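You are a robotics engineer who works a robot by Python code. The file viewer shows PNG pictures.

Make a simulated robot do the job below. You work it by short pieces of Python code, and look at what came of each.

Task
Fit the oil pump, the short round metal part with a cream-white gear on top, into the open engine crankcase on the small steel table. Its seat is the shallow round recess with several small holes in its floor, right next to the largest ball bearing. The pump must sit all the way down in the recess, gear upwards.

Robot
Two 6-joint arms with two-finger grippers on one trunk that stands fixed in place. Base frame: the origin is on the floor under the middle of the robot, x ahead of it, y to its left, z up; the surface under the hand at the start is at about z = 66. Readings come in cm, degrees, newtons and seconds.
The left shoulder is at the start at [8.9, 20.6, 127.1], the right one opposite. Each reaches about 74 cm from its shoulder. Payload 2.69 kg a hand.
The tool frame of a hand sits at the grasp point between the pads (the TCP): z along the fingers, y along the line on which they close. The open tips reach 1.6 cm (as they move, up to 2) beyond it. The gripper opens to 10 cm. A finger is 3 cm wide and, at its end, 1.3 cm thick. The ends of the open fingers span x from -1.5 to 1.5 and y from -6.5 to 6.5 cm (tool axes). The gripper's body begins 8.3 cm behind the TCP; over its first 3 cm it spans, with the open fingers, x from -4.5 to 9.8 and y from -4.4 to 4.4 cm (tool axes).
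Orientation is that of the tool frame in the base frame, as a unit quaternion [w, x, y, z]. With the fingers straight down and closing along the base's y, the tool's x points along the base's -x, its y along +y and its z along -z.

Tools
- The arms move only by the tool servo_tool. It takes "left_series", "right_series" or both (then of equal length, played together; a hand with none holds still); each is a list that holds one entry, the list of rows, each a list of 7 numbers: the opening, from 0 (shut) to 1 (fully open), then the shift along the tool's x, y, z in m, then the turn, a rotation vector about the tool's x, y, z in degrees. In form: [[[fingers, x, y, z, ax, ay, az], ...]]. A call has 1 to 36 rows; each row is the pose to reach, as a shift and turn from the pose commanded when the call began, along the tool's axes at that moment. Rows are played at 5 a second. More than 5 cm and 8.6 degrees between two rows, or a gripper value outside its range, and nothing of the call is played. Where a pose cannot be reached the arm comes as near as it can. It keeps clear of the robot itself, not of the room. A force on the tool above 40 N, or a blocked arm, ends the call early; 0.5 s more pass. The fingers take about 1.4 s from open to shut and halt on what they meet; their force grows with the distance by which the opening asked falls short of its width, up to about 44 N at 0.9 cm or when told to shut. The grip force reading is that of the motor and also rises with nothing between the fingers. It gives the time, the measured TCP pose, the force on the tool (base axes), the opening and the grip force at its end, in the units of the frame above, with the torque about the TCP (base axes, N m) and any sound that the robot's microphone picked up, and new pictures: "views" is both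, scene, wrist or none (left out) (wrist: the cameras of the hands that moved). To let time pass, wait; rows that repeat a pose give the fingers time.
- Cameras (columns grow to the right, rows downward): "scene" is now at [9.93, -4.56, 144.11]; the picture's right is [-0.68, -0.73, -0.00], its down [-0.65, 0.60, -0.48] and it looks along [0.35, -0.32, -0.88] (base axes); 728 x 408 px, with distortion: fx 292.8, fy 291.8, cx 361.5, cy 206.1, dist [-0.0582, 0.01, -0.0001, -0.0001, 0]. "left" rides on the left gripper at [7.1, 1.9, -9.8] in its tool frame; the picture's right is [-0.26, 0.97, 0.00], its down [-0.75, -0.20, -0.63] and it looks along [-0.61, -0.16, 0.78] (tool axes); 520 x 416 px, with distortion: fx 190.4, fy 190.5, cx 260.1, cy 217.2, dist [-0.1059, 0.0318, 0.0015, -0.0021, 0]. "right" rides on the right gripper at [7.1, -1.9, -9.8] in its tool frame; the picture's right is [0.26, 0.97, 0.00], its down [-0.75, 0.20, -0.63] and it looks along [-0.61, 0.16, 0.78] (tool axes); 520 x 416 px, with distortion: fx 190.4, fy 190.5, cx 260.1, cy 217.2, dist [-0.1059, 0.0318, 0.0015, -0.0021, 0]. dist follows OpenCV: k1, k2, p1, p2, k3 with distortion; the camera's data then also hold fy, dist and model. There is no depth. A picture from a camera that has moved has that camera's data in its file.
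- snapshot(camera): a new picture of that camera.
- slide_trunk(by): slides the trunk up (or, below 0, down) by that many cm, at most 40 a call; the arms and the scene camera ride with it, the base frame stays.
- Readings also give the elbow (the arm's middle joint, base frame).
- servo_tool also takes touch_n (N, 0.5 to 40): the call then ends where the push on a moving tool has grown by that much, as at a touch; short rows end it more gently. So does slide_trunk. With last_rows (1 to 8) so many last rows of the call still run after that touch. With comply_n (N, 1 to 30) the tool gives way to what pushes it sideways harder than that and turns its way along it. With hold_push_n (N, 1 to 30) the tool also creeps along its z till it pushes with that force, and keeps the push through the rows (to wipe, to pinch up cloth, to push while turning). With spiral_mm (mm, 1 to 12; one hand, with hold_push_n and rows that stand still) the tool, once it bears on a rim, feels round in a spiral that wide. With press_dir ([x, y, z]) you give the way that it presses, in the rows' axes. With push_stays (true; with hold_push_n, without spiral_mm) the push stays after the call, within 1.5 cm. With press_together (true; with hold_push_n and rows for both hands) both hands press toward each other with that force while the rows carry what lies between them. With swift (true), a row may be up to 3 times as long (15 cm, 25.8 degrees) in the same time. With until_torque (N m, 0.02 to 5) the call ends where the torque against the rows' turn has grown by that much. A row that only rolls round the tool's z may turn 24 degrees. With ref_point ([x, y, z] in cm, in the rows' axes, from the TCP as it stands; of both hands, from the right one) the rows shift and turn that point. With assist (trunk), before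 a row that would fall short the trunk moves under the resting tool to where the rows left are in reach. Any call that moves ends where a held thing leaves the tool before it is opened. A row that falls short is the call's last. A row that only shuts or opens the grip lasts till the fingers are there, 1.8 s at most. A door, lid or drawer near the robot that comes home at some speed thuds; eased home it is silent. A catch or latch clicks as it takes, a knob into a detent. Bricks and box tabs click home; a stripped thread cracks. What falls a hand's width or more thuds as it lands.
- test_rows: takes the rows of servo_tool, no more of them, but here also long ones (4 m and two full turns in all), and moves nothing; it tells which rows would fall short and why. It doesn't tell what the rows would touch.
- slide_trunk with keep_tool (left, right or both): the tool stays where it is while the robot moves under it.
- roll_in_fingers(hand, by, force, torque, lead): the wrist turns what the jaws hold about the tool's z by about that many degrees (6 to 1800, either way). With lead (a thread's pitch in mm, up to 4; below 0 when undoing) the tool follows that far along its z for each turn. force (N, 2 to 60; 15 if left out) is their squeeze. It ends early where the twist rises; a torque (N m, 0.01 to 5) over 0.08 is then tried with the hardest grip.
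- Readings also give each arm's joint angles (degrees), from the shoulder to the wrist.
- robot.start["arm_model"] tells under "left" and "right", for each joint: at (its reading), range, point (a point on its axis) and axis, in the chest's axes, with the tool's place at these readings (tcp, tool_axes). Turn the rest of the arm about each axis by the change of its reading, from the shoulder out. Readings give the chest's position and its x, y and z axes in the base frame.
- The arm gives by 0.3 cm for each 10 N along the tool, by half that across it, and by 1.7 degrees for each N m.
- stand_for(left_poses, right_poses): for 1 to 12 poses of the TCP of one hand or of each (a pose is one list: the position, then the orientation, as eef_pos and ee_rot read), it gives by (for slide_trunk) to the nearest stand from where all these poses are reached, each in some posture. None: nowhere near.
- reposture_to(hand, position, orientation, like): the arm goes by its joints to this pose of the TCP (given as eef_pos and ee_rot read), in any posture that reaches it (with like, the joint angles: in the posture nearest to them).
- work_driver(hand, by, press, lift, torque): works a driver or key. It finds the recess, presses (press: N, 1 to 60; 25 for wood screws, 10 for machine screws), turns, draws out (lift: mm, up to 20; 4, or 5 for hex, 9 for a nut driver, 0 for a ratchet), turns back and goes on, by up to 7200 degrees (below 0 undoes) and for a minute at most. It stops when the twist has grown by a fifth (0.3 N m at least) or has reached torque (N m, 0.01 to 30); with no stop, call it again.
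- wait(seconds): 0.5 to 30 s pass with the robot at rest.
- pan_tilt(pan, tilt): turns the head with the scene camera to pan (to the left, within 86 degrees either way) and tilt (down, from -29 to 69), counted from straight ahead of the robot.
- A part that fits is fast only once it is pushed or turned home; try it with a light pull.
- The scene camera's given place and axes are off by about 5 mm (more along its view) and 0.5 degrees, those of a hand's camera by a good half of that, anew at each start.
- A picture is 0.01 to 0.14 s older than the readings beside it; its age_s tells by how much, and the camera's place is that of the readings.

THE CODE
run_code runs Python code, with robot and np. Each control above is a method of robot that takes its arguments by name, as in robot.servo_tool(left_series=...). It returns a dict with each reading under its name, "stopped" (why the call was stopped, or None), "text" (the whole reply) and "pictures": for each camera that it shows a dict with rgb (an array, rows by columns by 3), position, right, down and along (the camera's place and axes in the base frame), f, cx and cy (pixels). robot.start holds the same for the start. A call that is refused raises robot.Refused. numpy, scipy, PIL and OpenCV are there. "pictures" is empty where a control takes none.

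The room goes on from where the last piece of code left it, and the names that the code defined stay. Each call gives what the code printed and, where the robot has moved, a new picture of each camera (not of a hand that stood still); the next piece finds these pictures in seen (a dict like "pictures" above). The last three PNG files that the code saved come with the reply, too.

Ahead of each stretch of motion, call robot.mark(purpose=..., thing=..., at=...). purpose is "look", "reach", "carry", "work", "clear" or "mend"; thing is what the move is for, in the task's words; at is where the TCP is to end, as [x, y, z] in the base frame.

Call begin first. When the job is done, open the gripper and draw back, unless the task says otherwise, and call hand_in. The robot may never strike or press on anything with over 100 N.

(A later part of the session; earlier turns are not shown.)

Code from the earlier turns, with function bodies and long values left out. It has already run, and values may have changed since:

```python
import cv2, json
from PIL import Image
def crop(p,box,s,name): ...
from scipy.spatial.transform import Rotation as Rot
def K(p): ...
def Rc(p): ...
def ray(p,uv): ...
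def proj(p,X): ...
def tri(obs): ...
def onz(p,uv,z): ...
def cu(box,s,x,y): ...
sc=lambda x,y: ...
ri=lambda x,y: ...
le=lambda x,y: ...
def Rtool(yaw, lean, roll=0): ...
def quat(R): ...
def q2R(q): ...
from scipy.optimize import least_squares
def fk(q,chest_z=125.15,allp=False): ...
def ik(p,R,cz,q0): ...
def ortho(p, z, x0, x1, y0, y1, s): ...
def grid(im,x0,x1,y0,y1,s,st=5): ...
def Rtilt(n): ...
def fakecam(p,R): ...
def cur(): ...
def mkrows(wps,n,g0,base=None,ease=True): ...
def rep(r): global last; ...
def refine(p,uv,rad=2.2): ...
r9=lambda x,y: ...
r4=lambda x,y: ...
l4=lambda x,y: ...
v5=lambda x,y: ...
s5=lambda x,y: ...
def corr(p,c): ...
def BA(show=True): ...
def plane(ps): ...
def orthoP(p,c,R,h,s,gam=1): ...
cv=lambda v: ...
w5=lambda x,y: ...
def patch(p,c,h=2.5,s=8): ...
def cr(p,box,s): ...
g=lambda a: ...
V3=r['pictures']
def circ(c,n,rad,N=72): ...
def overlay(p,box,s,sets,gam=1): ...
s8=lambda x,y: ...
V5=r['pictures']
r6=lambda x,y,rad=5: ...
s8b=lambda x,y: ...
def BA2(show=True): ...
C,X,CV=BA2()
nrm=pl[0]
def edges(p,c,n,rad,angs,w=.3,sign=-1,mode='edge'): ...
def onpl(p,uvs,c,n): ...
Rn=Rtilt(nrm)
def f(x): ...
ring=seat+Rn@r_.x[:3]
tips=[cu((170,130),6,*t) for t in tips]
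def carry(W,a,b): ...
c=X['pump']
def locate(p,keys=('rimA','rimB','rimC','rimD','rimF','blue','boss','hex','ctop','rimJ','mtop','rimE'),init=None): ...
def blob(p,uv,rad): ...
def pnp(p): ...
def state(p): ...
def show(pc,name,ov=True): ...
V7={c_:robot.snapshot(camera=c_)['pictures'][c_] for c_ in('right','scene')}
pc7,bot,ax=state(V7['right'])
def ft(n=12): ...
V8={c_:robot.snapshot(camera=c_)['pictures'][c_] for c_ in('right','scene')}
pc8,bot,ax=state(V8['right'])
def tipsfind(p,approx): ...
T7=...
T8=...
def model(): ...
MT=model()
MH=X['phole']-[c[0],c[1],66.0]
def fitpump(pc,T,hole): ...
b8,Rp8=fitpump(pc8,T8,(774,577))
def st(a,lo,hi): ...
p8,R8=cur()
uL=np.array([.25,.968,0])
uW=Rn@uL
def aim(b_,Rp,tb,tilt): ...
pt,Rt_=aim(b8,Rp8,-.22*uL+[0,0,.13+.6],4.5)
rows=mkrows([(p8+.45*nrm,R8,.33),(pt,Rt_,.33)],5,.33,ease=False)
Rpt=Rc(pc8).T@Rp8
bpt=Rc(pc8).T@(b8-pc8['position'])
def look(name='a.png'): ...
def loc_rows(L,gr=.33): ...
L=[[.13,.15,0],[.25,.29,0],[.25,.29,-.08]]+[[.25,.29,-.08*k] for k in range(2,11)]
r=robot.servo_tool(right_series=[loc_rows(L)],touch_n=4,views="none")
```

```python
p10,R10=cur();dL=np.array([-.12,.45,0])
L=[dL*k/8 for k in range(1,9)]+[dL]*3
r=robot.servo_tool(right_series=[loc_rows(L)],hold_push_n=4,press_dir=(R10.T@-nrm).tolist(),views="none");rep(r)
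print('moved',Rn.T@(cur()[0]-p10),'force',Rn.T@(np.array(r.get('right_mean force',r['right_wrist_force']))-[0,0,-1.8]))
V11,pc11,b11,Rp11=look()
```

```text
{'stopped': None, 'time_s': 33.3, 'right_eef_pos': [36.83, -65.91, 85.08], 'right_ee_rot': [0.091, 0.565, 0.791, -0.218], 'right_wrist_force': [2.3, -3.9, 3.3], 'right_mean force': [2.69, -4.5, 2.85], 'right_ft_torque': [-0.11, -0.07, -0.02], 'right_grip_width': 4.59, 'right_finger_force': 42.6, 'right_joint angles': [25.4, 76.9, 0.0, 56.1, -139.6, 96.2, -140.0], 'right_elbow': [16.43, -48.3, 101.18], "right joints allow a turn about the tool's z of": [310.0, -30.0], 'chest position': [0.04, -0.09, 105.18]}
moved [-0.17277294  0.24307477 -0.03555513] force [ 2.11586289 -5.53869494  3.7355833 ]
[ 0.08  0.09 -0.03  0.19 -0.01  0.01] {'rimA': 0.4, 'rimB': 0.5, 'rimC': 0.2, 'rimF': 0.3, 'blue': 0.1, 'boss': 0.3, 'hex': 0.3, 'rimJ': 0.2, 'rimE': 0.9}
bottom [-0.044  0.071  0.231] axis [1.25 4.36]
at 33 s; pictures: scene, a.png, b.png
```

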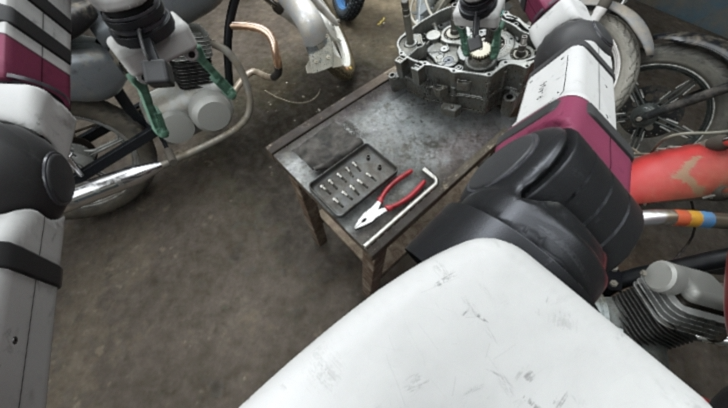

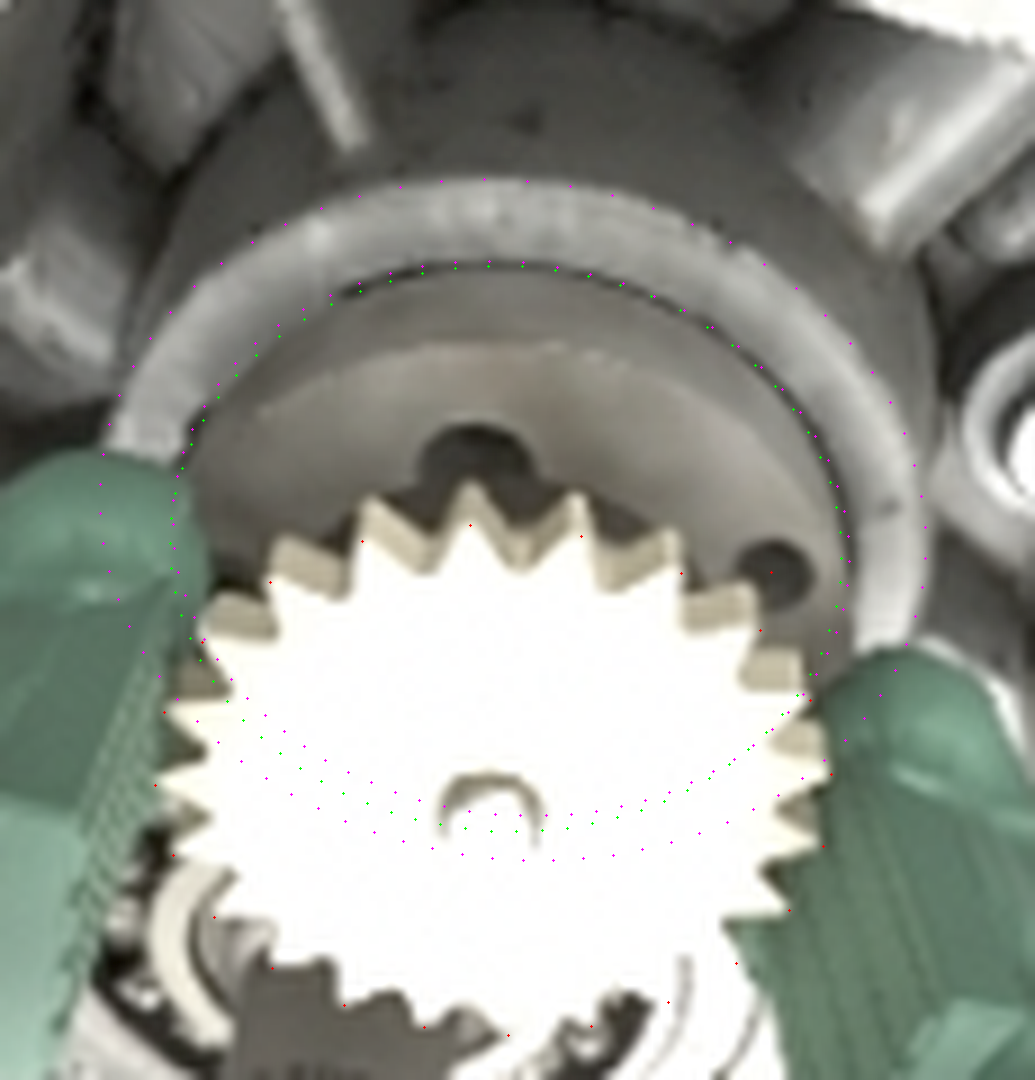

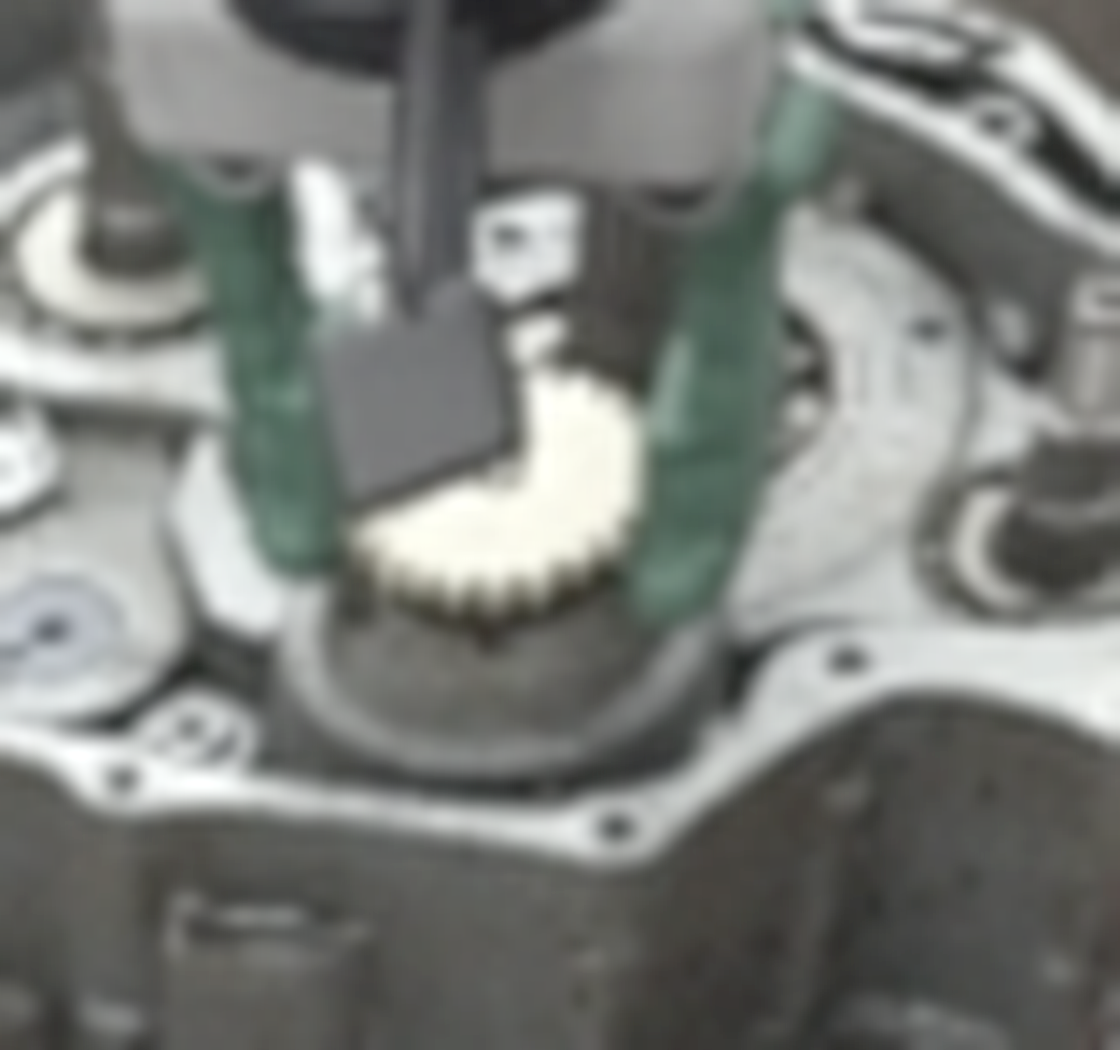

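```python
p11,R11=cur();rv=np.degrees(np.cross(Rp11[:,2],Rn@np.array([np.radians(.3),0,1.])))
back=Rn@np.array([.045,-.115,0]);ref=(R11.T@Rc(V11['right'])@Rc(pc11).T@(b11-pc11['position'])+R11.T@(corr(V11['right'],C[0])['position']-p11));print(ref)
rows=[[.33]+(R11.T@back*min(1,k/6)/100).tolist()+(R11.T@rv*min(1,k/8)).tolist() for k in range(1,13)]
r=robot.servo_tool(right_series=[rows],hold_push_n=6,press_dir=(R11.T@-nrm).tolist(),ref_point=ref.tolist(),views="none");rep(r)
print('moved',Rn.T@(cur()[0]-p11),'force',Rn.T@(np.array(r.get('right_mean force',r['right_wrist_force']))-[0,0,-1.8]),cur()[0]@nrm,p8@nrm)
V12,pc12,b12,Rp12=look()
Image.fromarray(np.vstack([st(cr(V['right'],(205,120,315,180),11),30,190) for V in(V7,V12)])).save('c.png')
```

```text
[ 0.40372086 -0.07250141  3.21911619]
{'stopped': None, 'time_s': 35.9, 'right_eef_pos': [36.91, -66.1, 85.02], 'right_ee_rot': [0.076, 0.571, 0.796, -0.185], 'right_wrist_force': [2.9, -2.3, 4.1], 'right_mean force': [2.37, -1.8, 3.89], 'right_ft_torque': [-0.04, 0.03, -0.06], 'right_grip_width': 4.59, 'right_finger_force': 42.9, 'right_joint angles': [27.2, 77.3, 0.0, 50.6, -136.8, 95.4, -143.5], 'right_elbow': [16.73, -48.04, 101.69], "right joints allow a turn about the tool's z of": [310.0, -20.0], 'chest position': [0.0, -0.02, 105.07]}
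moved [ 0.09047883 -0.17104233 -0.09304894] force [ 1.614292   -3.16718227  5.34752446] 70.58223644236266 70.607045559493
[-0.03  0.18 -0.01  0.24 -0.01 -0.1 ] {'rimA': 0.4, 'rimB': 0.6, 'rimC': 0.2, 'rimF': 0.2, 'blue': 0.2, 'boss': 0.4, 'hex': 0.2, 'rimJ': 0.3, 'rimE': 1.0}
bottom [-0.077  0.074  0.166] axis [0.34 0.4 ]
at 36 s; pictures: scene, right, a.png, b.png, c.png
```

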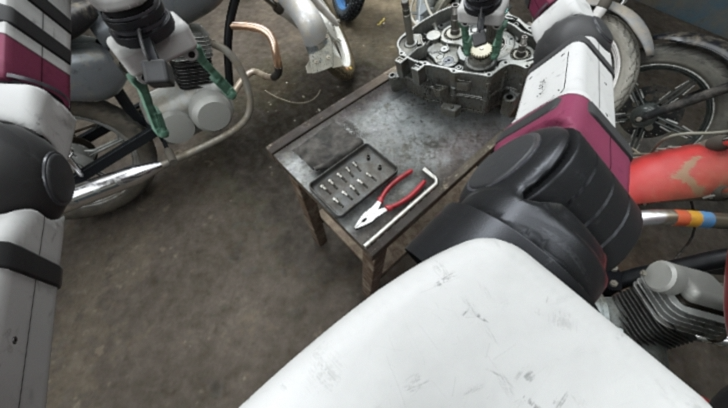

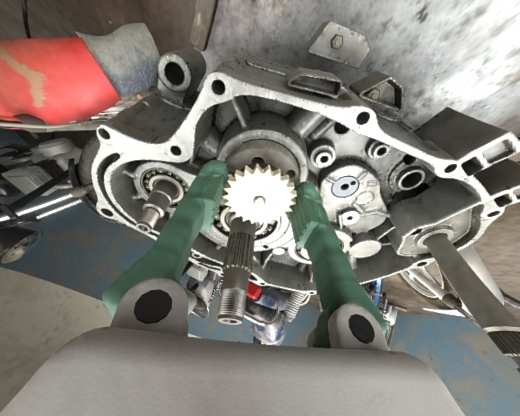

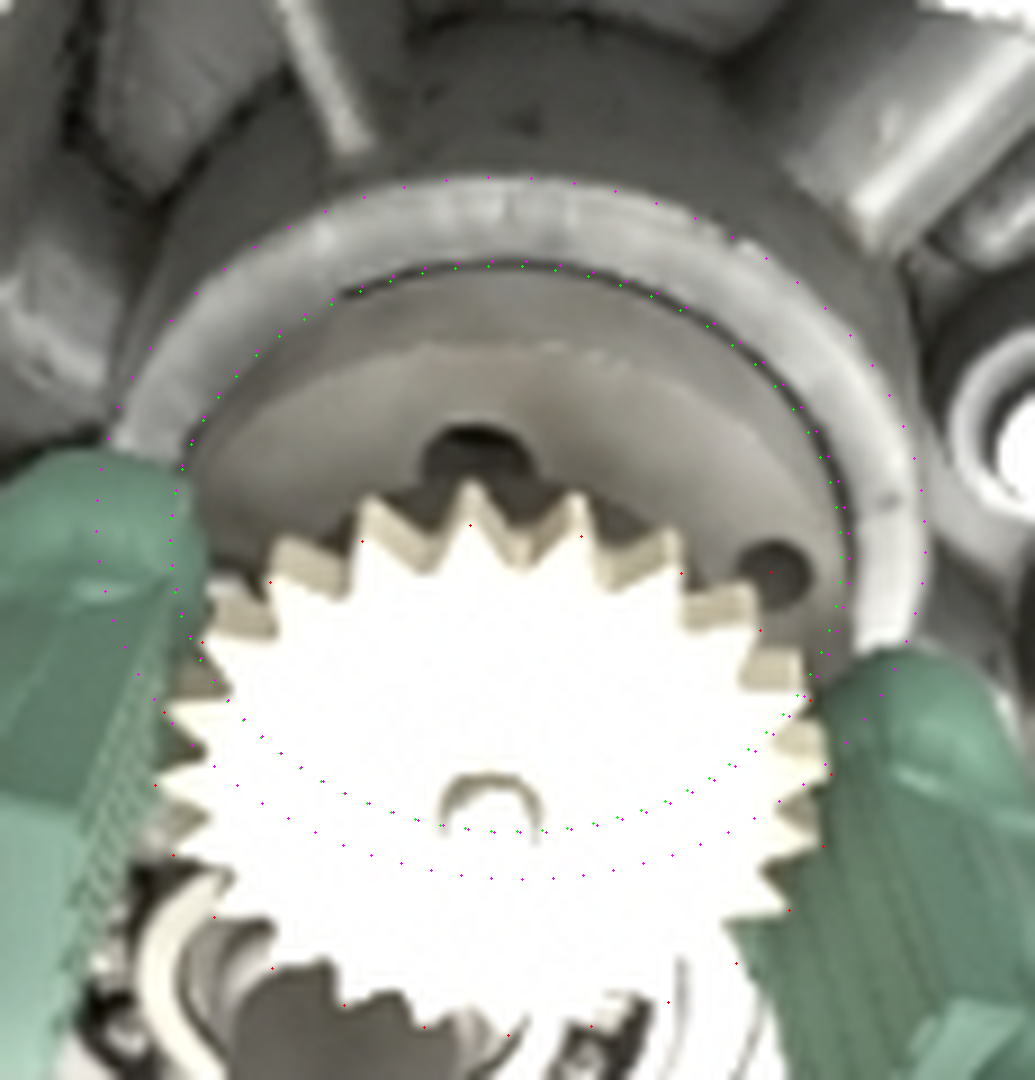

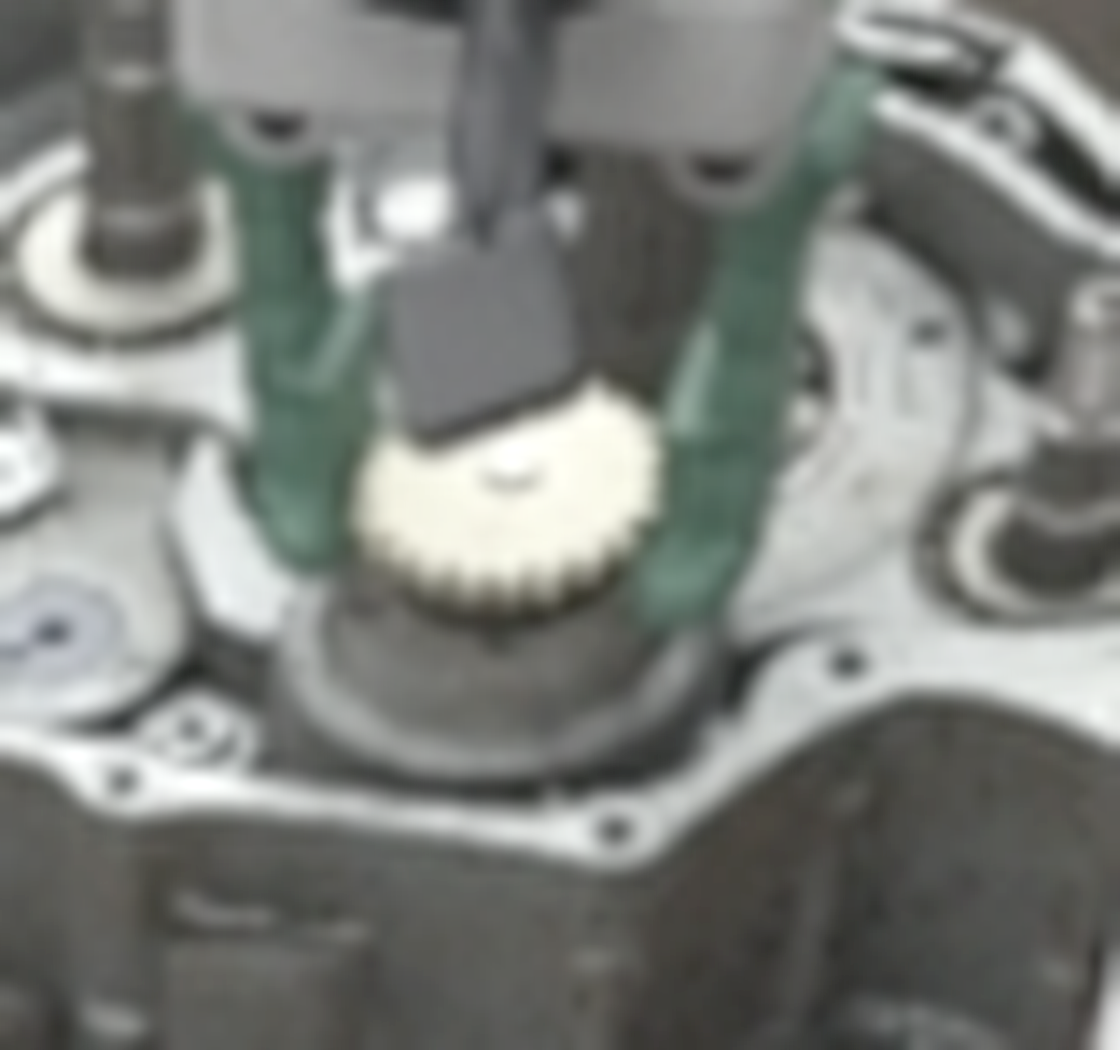

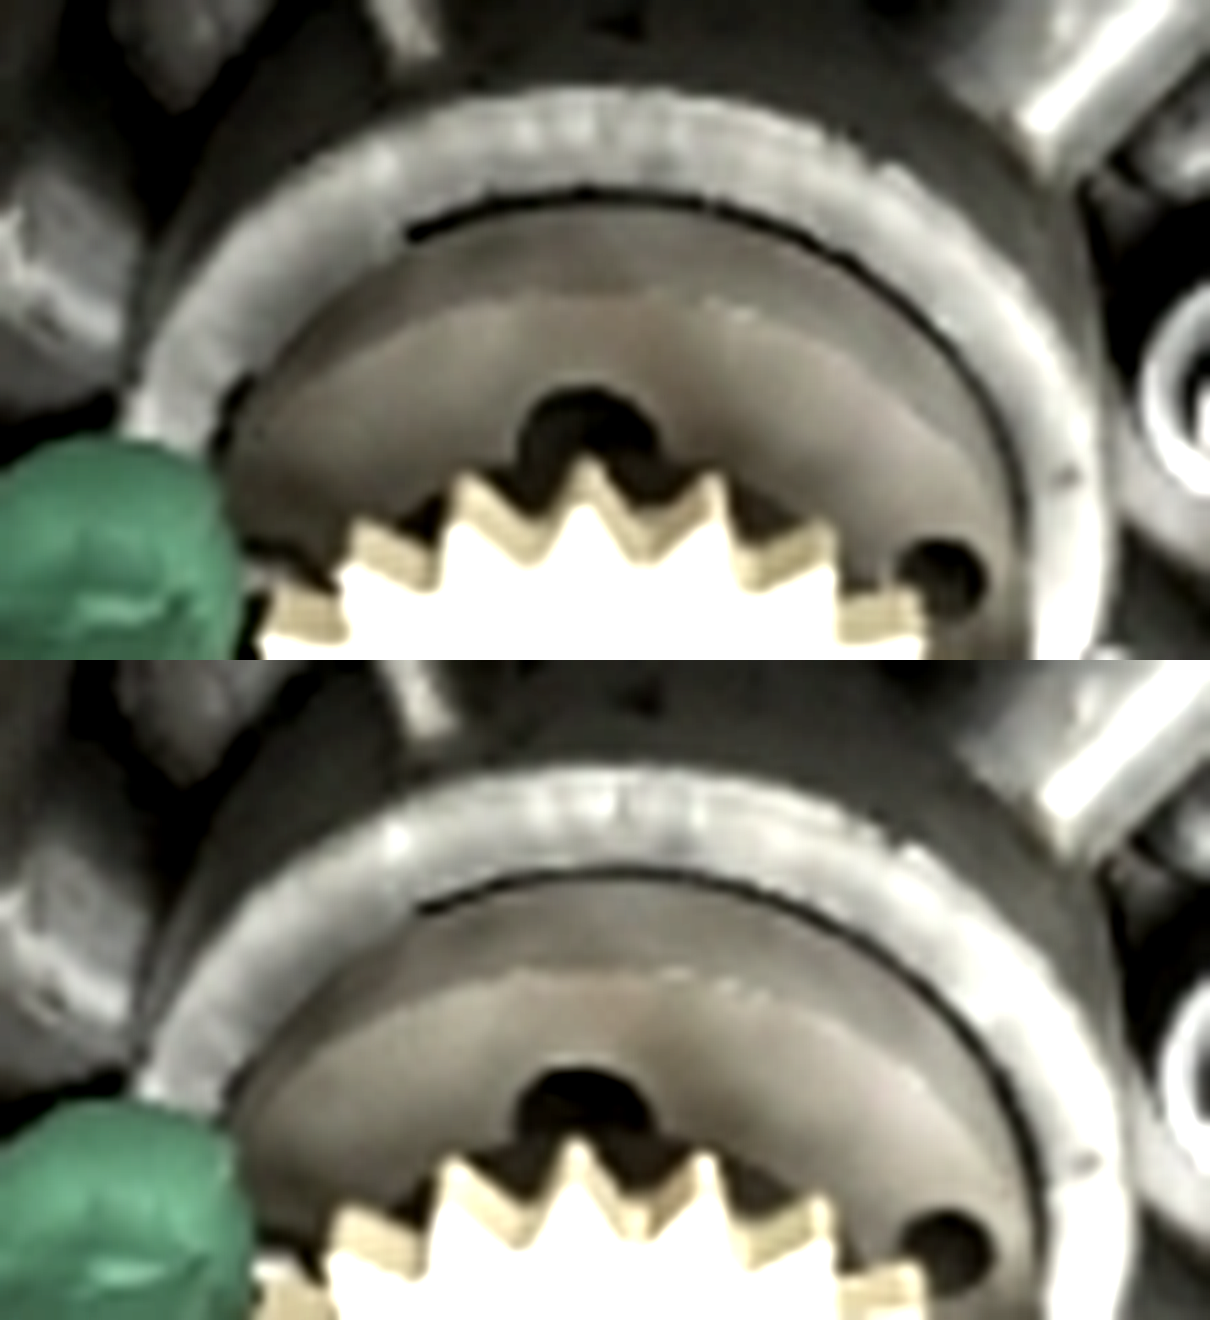

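```python
def unwrap(p,b_,Rp,rad=2.78,a0=-30,a1=300,s=55):
    a=np.radians(np.linspace(a0,a1,int(np.radians(a1-a0)*rad*s*1.5)));z=np.linspace(1.7,-.8,int(2.5*s));A,Z=np.meshgrid(a,z)
    W=b_+np.c_[rad*np.cos(A).ravel(),rad*np.sin(A).ravel(),Z.ravel()]@Rp.T;uv=proj(p,W).reshape(*A.shape,2).astype(np.float32)
    im=cv2.remap(p['rgb'],uv[...,0],uv[...,1],cv2.INTER_CUBIC);cl=Rp.T@(p['position']-b_);vis=np.cos(a)*cl[0]+np.sin(a)*cl[1]>rad
    sub=im[int(.5*s):,vis];im=st(im,np.percentile(sub,.5)-5,np.percentile(sub,92));im[:,~vis]=0
    for zz in(0,1.06): im[int((1.7-zz)*s),::12]=(255,0,0)
    for d_ in range(0,300,30): cv2.putText(im,str(d_),(int((d_-a0)/(a1-a0)*len(a)),12),0,.4,(0,255,0))
    return im
b0=np.array([c[0],c[1],66.0]);L3=dict(CV['L2']);L3['rgb']=V3['left']['rgb']
ims=[unwrap(p,b0,np.eye(3)) for p in(CV['R0'],CV['L0'],CV['L2'],L3,CV['S2'],CV['S3'],CV['R3'])]
Rb=Rc(CV['R5'])@Rc(CV['R4']).T;b5=carry(b0,CV['R4'],CV['R5'])
ims+=[unwrap(CV['R5'],b5,Rb),unwrap(CV['S5'],b5,Rb)]
Image.fromarray(np.vstack(ims)).save('a.png')
for cc in([36.5,-43.5],[38,-42.5],[49,-41.5],[43,-50]):
    zs=np.arange(65,67.5,.025)
    for pr in(('R2','R3'),('R0','R3'),('L2','R2'),('R0','R2')):
        sc_=[(patch(CV[pr[0]],cc+[z],1.5,10)*patch(CV[pr[1]],cc+[z],1.5,10)).sum() for z in zs];print(cc,pr,zs[np.argmax(sc_)].round(2),max(sc_).round(2))
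Image.fromarray(st(cr(V5['right'],(215,130,310,200),12),20,160)).save('b.png')
```

```text
[36.5, -43.5] ('R2', 'R3') 65.75 0.93
[36.5, -43.5] ('R0', 'R3') 66.2 0.89
[36.5, -43.5] ('L2', 'R2') 65.83 0.96
[36.5, -43.5] ('R0', 'R2') 66.25 0.95
[38, -42.5] ('R2', 'R3') 65.38 0.93
[38, -42.5] ('R0', 'R3') 66.23 0.85
[38, -42.5] ('L2', 'R2') 65.85 0.93
[38, -42.5] ('R0', 'R2') 66.3 0.91
[49, -41.5] ('R2', 'R3') 66.13 0.38
[49, -41.5] ('R0', 'R3') 65.0 0.25
[49, -41.5] ('L2', 'R2') 66.03 0.84
[49, -41.5] ('R0', 'R2') 66.78 0.88
[43, -50] ('R2', 'R3') 66.15 0.28
[43, -50] ('R0', 'R3') 67.33 0.17
[43, -50] ('L2', 'R2') 67.18 0.13
[43, -50] ('R0', 'R2') 65.95 0.14
at 36 s; pictures: a.png, b.png
```

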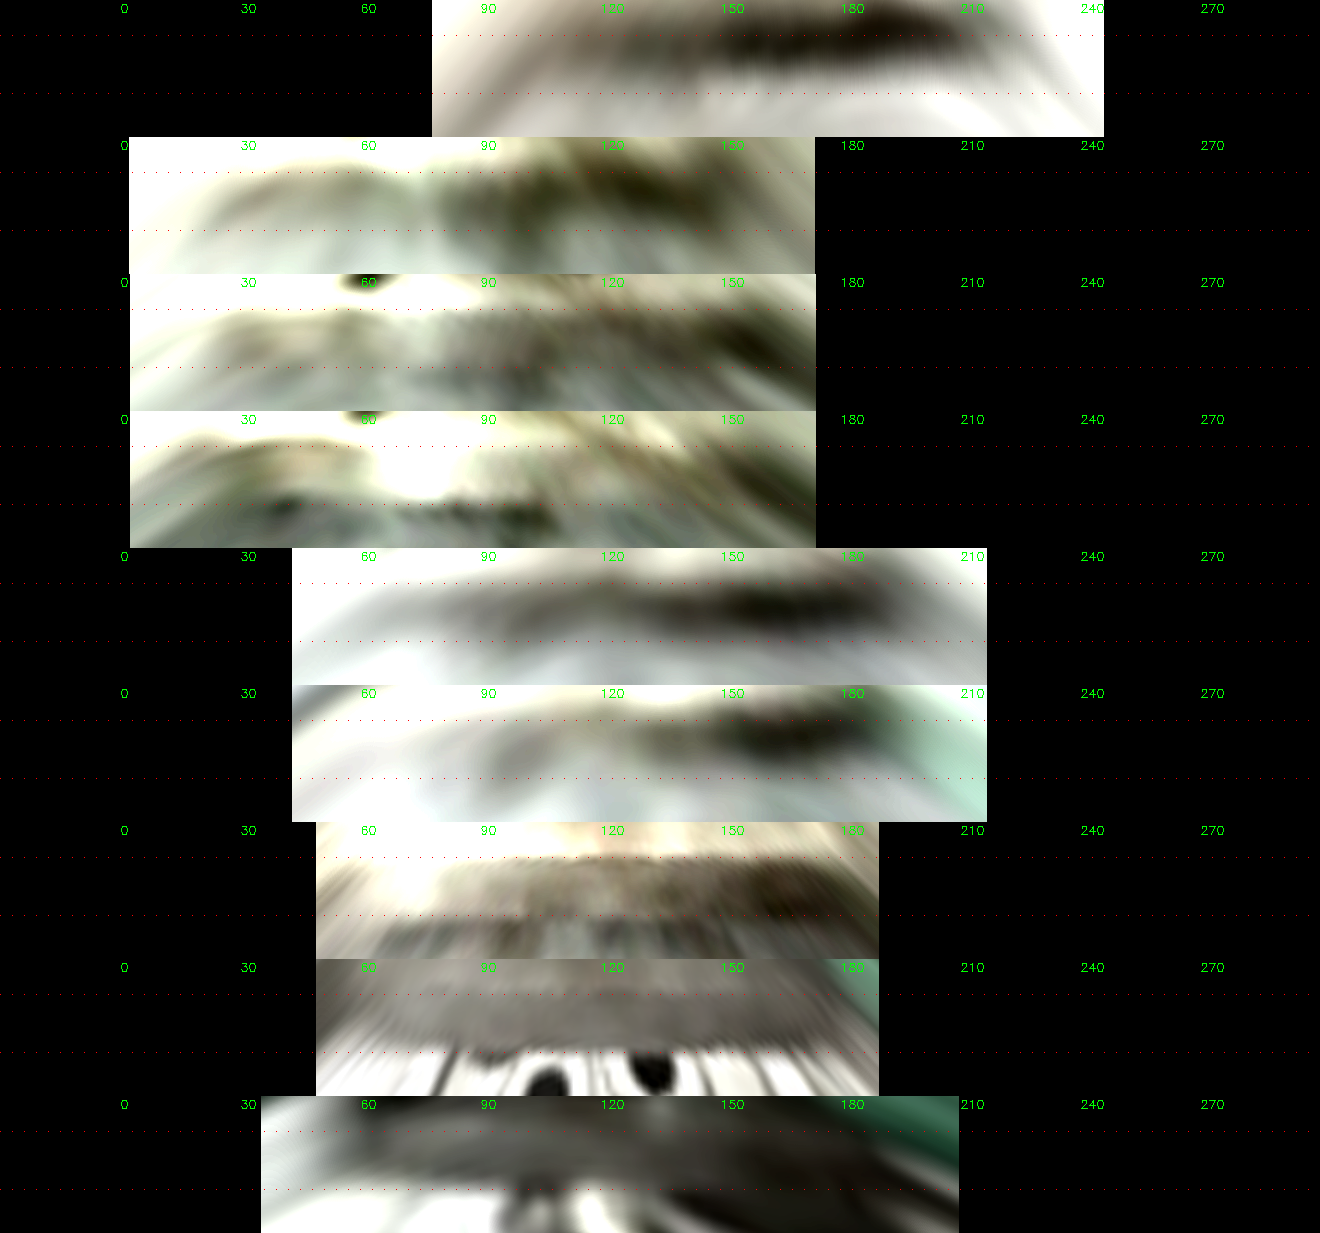

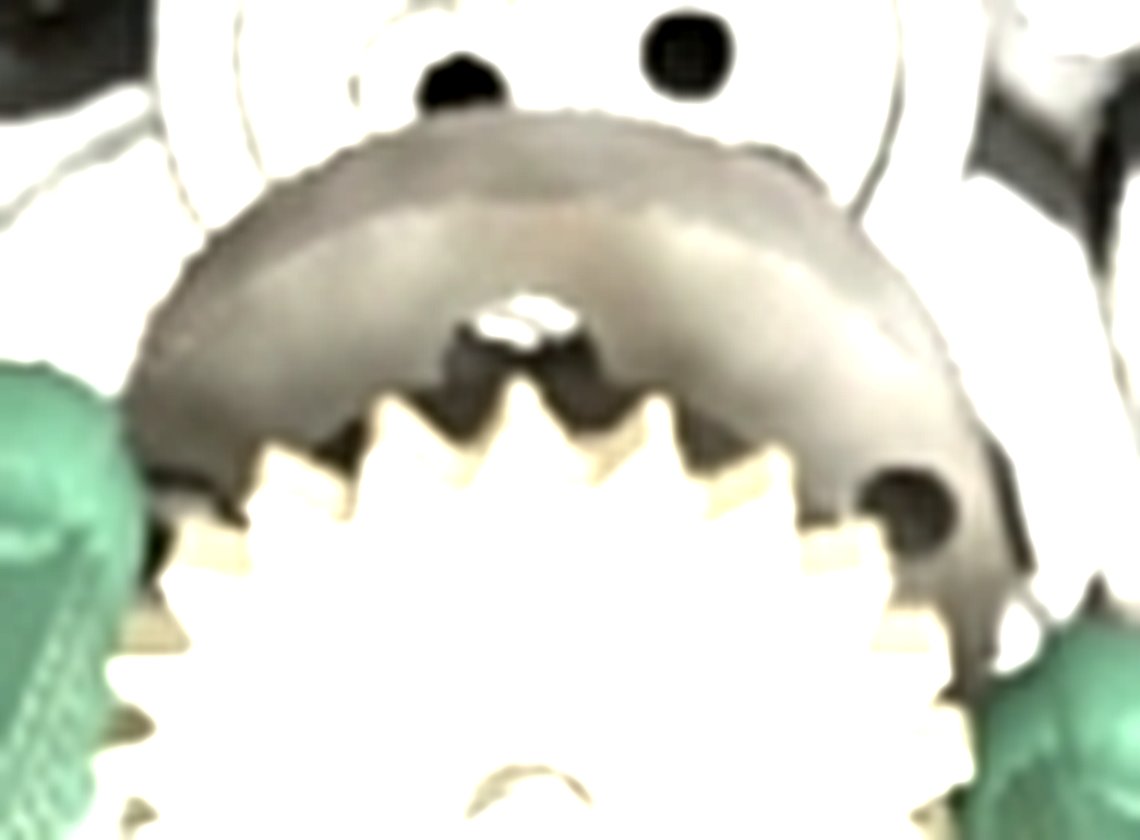

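```python
p12,R12=cur();dL=np.array([.07,-.11,0])
robot.mark(purpose="work",thing="oil pump",at=p12.round(2).tolist())
L=[dL*k/3 for k in range(1,4)]+[dL]*8
r=robot.servo_tool(right_series=[loc_rows(L)],hold_push_n=22,press_dir=(R12.T@-nrm).tolist(),views="none");rep(r);print(r['text'][-420:])
print('moved',Rn.T@(cur()[0]-p12),'force',Rn.T@(np.array(r['right_wrist_force'])-[0,0,-1.8]),cur()[0]@nrm)
V13,pc13,b13,Rp13=look()
```

```text
{'stopped': None, 'time_s': 38.4, 'right_eef_pos': [36.88, -66.08, 85.0], 'right_ee_rot': [0.08, 0.571, 0.796, -0.185], 'right_wrist_force': [4.0, 0.9, 19.6], 'right_mean force': [3.26, 0.51, 20.17], 'right_ft_torque': [0.03, 0.1, -0.09], 'right_grip_width': 4.59, 'right_finger_force': 42.4, 'right_joint angles': [27.4, 76.9, 0.0, 49.6, -137.1, 94.5, -144.0], 'right_elbow': [17.07, -48.26, 101.63], "right joints allow a turn about the tool's z of": [310.0, -20.0], 'chest position': [-0.09, 0.36, 105.14]}
, -0.09]
right_grip_width: 4.59
right_finger_force: 42.4
right_joint angles: [27.4, 76.9, 0.0, 49.6, -137.1, 94.5, -144.0]
right_elbow: [17.07, -48.26, 101.63]
right joints allow a turn about the tool's z of: [310.0, -20.0]
trunk travel left (down, up): [-60.9, 33.1]
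chest position: [-0.09, 0.36, 105.14]
chest axes: [[1.0, 0.0001, 0.0011], [-0.0001, 1.0, -0.0038], [-0.0011, 0.0038, 1.0]]
head pan, tilt: [-42.7, 61.4]
moved [-0.02737192  0.02475456 -0.01838449] force [ 1.07541939 -4.3909785  21.31508342] 70.56385195160969
[-0.    0.32 -0.01  0.28  0.04  0.02] {'rimA': 0.2, 'rimC': 0.2, 'rimF': 0.3, 'blue': 0.2, 'boss': 0.3, 'hex': 0.4, 'rimE': 0.8}
bottom [-0.09   0.072  0.162] axis [0.12 0.57]
at 38 s; pictures: scene, a.png, b.png
```

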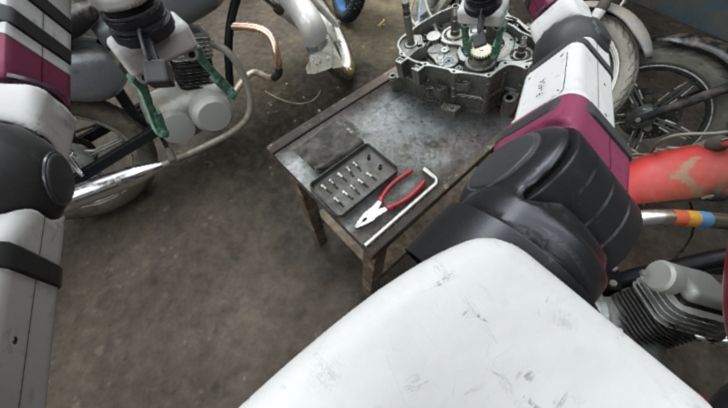

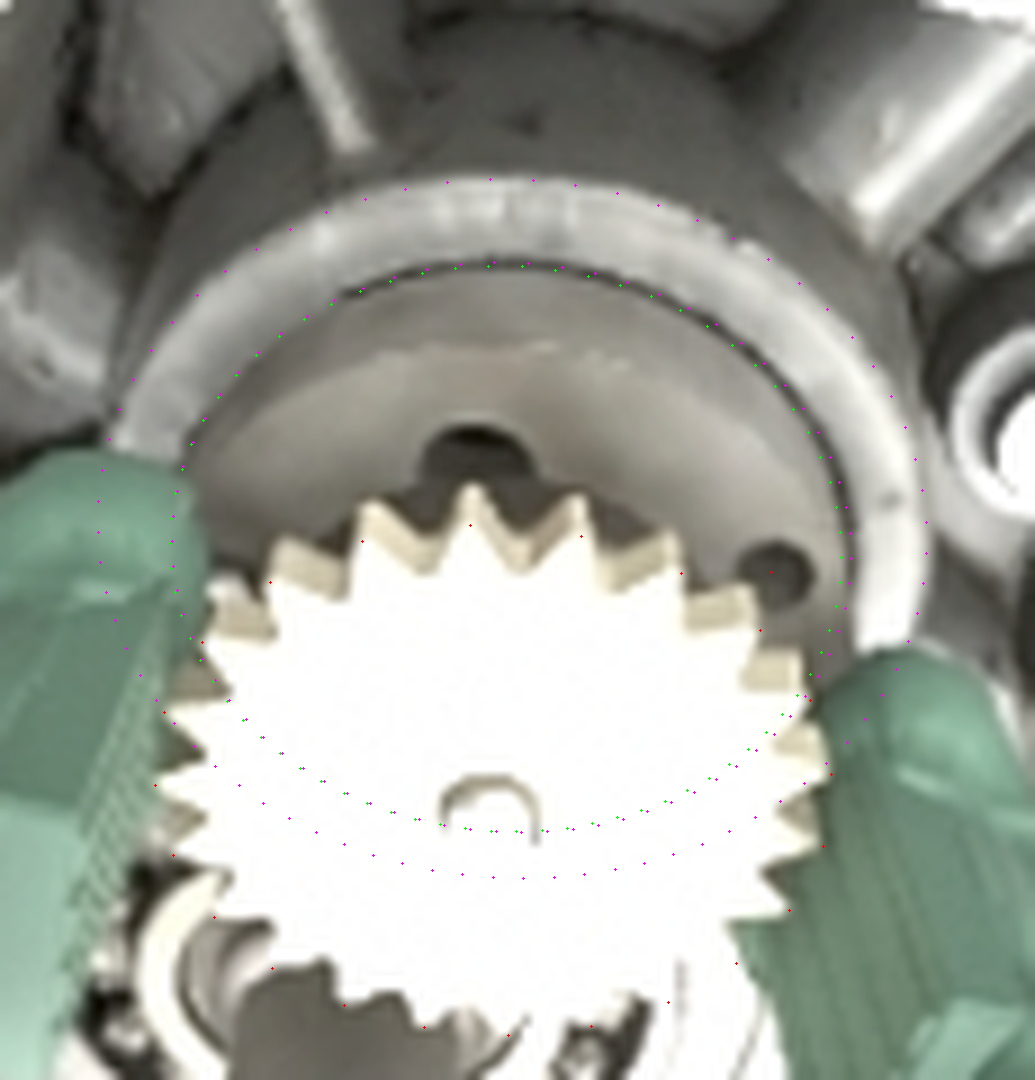

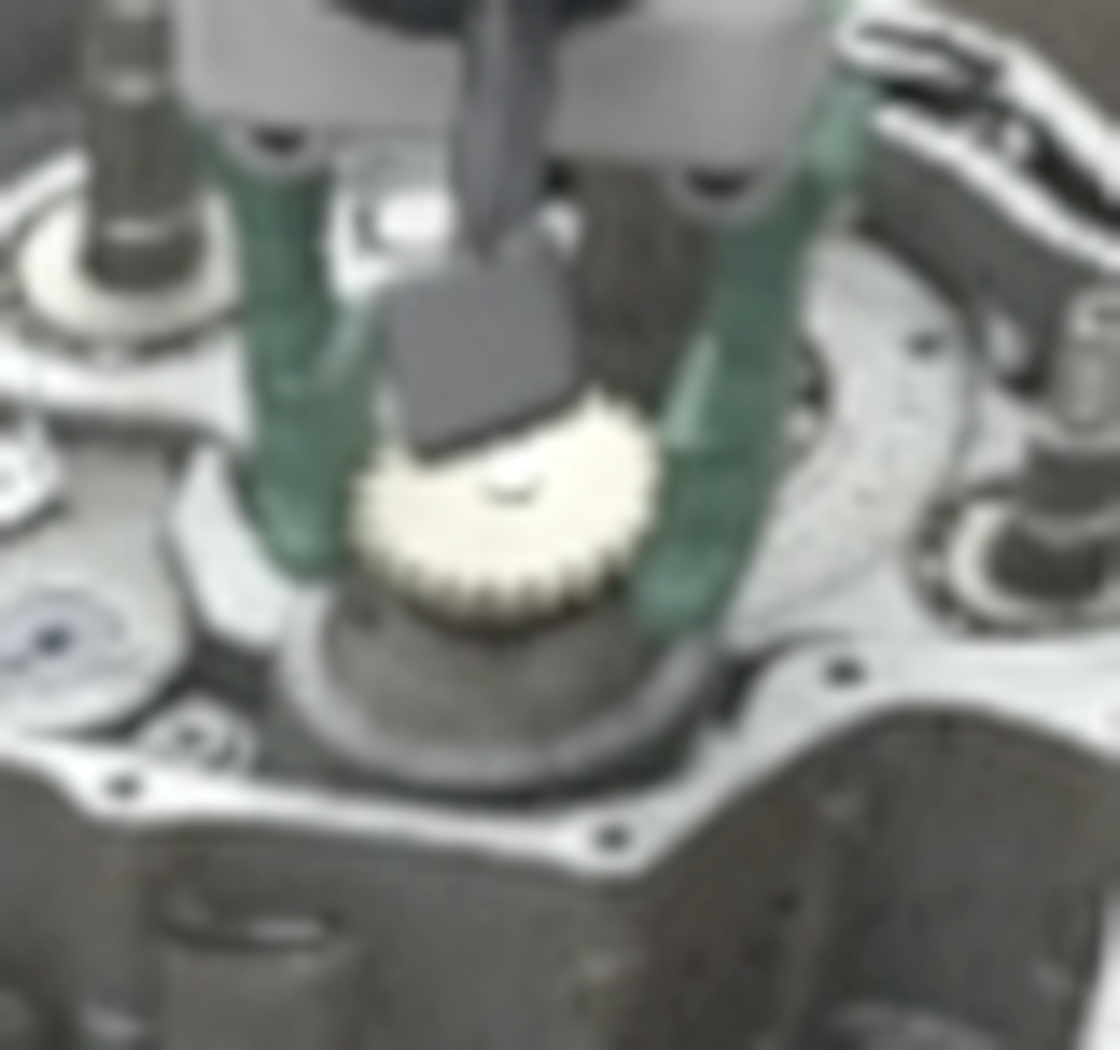

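```python
p13,R13=cur()
r=robot.servo_tool(right_series=[loc_rows([[0,0,0]]*9)],hold_push_n=2.5,press_dir=(R13.T@-nrm).tolist(),views="none");rep(r)
print('moved',Rn.T@(cur()[0]-p13),'force',Rn.T@(np.array(r['right_wrist_force'])-[0,0,-1.8]),cur()[0]@nrm)
V14,pc14,b14,Rp14=look()
```

```text
{'stopped': None, 'time_s': 40.4, 'right_eef_pos': [36.96, -66.07, 85.0], 'right_ee_rot': [0.076, 0.57, 0.797, -0.184], 'right_wrist_force': [-1.1, 0.3, 0.1], 'right_mean force': [0.0, 0.9, 4.76], 'right_ft_torque': [-0.01, -0.04, 0.01], 'right_grip_width': 4.59, 'right_finger_force': 42.6, 'right_joint angles': [27.5, 77.2, 0.0, 50.3, -136.8, 95.5, -143.9], 'right_elbow': [17.12, -48.45, 101.67], "right joints allow a turn about the tool's z of": [310.0, -20.0], 'chest position': [-0.07, -0.02, 105.14]}
moved [0.0790984  0.00836888 0.01316831] force [-1.34994409 -0.15218408  1.75056875] 70.57702026200475
[-0.06  0.29  0.05  0.21  0.08 -0.16] {'rimA': 0.2, 'rimC': 0.3, 'rimF': 0.3, 'blue': 0.2, 'boss': 0.3, 'hex': 0.3, 'rimJ': 0.4, 'rimE': 1.1}
bottom [-0.025  0.102  0.181] axis [0.34 0.25]
at 40 s; pictures: scene, a.png, b.png
```

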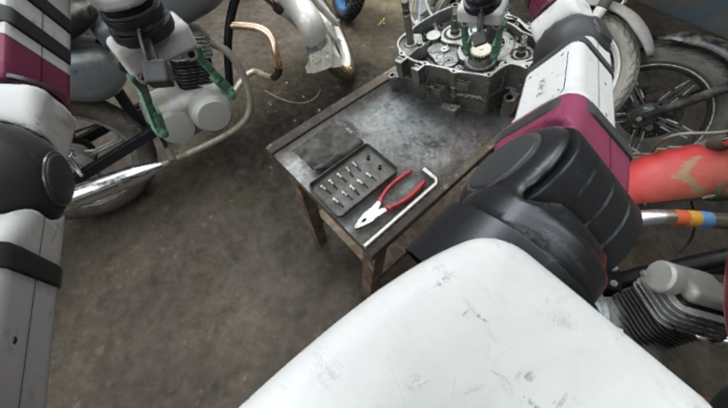

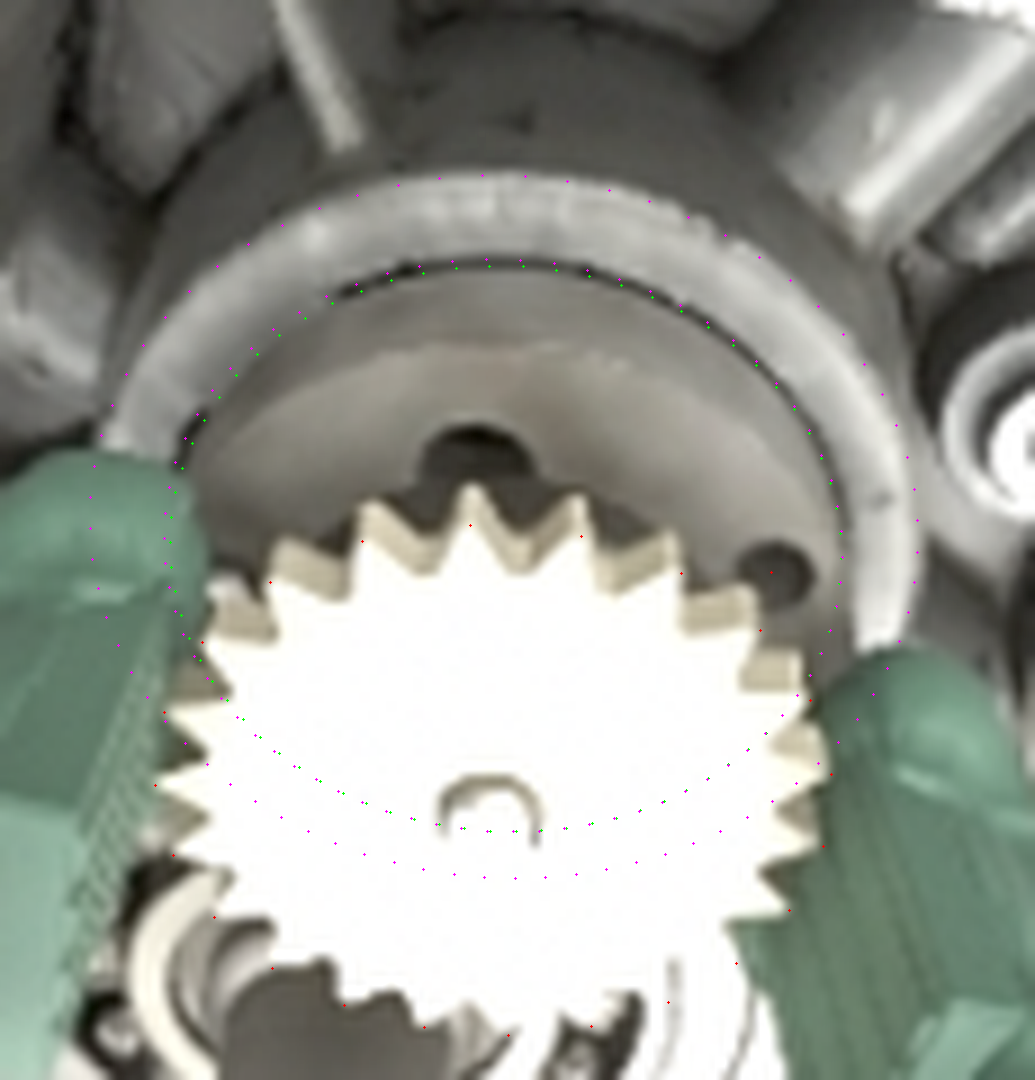

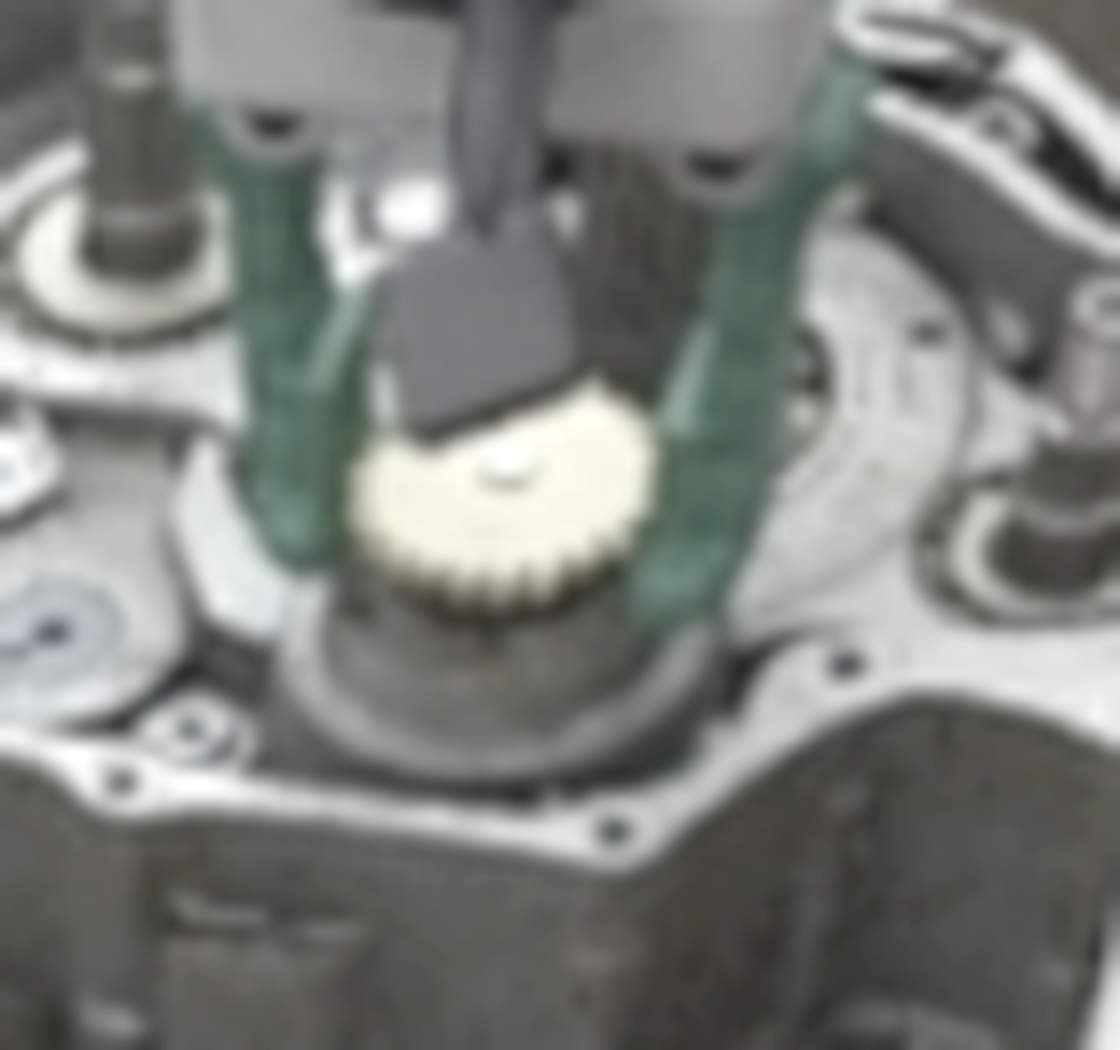

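```python
p14,R14=cur()
robot.mark(purpose="clear",thing="oil pump",at=(p14+13*nrm+[0,5,0]).round(2).tolist())
r=robot.servo_tool(right_series=[[[g_,0,0,0,0,0,0] for g_ in(.42,.47,.52,.58,.58)]],views="none");rep(r)
V15,pc15,b15,Rp15=look()
Image.fromarray(np.vstack([st(cr(V['right'],(205,120,315,180),11),30,190) for V in(V14,V15)])).save('c.png')
```

```text
{'stopped': None, 'time_s': 42.4, 'right_eef_pos': [36.89, -66.15, 85.03], 'right_ee_rot': [0.073, 0.57, 0.798, -0.182], 'right_wrist_force': [-0.7, -0.1, -0.2], 'right_mean force': [0.11, 0.06, 0.37], 'right_ft_torque': [0.01, -0.02, 0.02], 'right_grip_width': 5.77, 'right_finger_force': 0.1, 'right_joint angles': [28.1, 76.9, 0.0, 49.4, -137.2, 95.5, -144.6], 'right_elbow': [17.11, -48.1, 101.7], "right joints allow a turn about the tool's z of": [310.0, -20.0], 'chest position': [-0.06, -0.03, 105.14]}
[ 0.1   0.2  -0.02  0.23 -0.19 -0.29] {'rimA': 0.5, 'rimB': 0.6, 'rimC': 0.9, 'rimD': 1.7, 'rimF': 0.3, 'blue': 0.5, 'boss': 0.3, 'hex': 0.6, 'rimJ': 0.5, 'rimE': 0.8}
bottom [0.032 0.062 0.066] axis [ 0.79 -0.03]
at 42 s; pictures: scene, right, a.png, b.png, c.png
```

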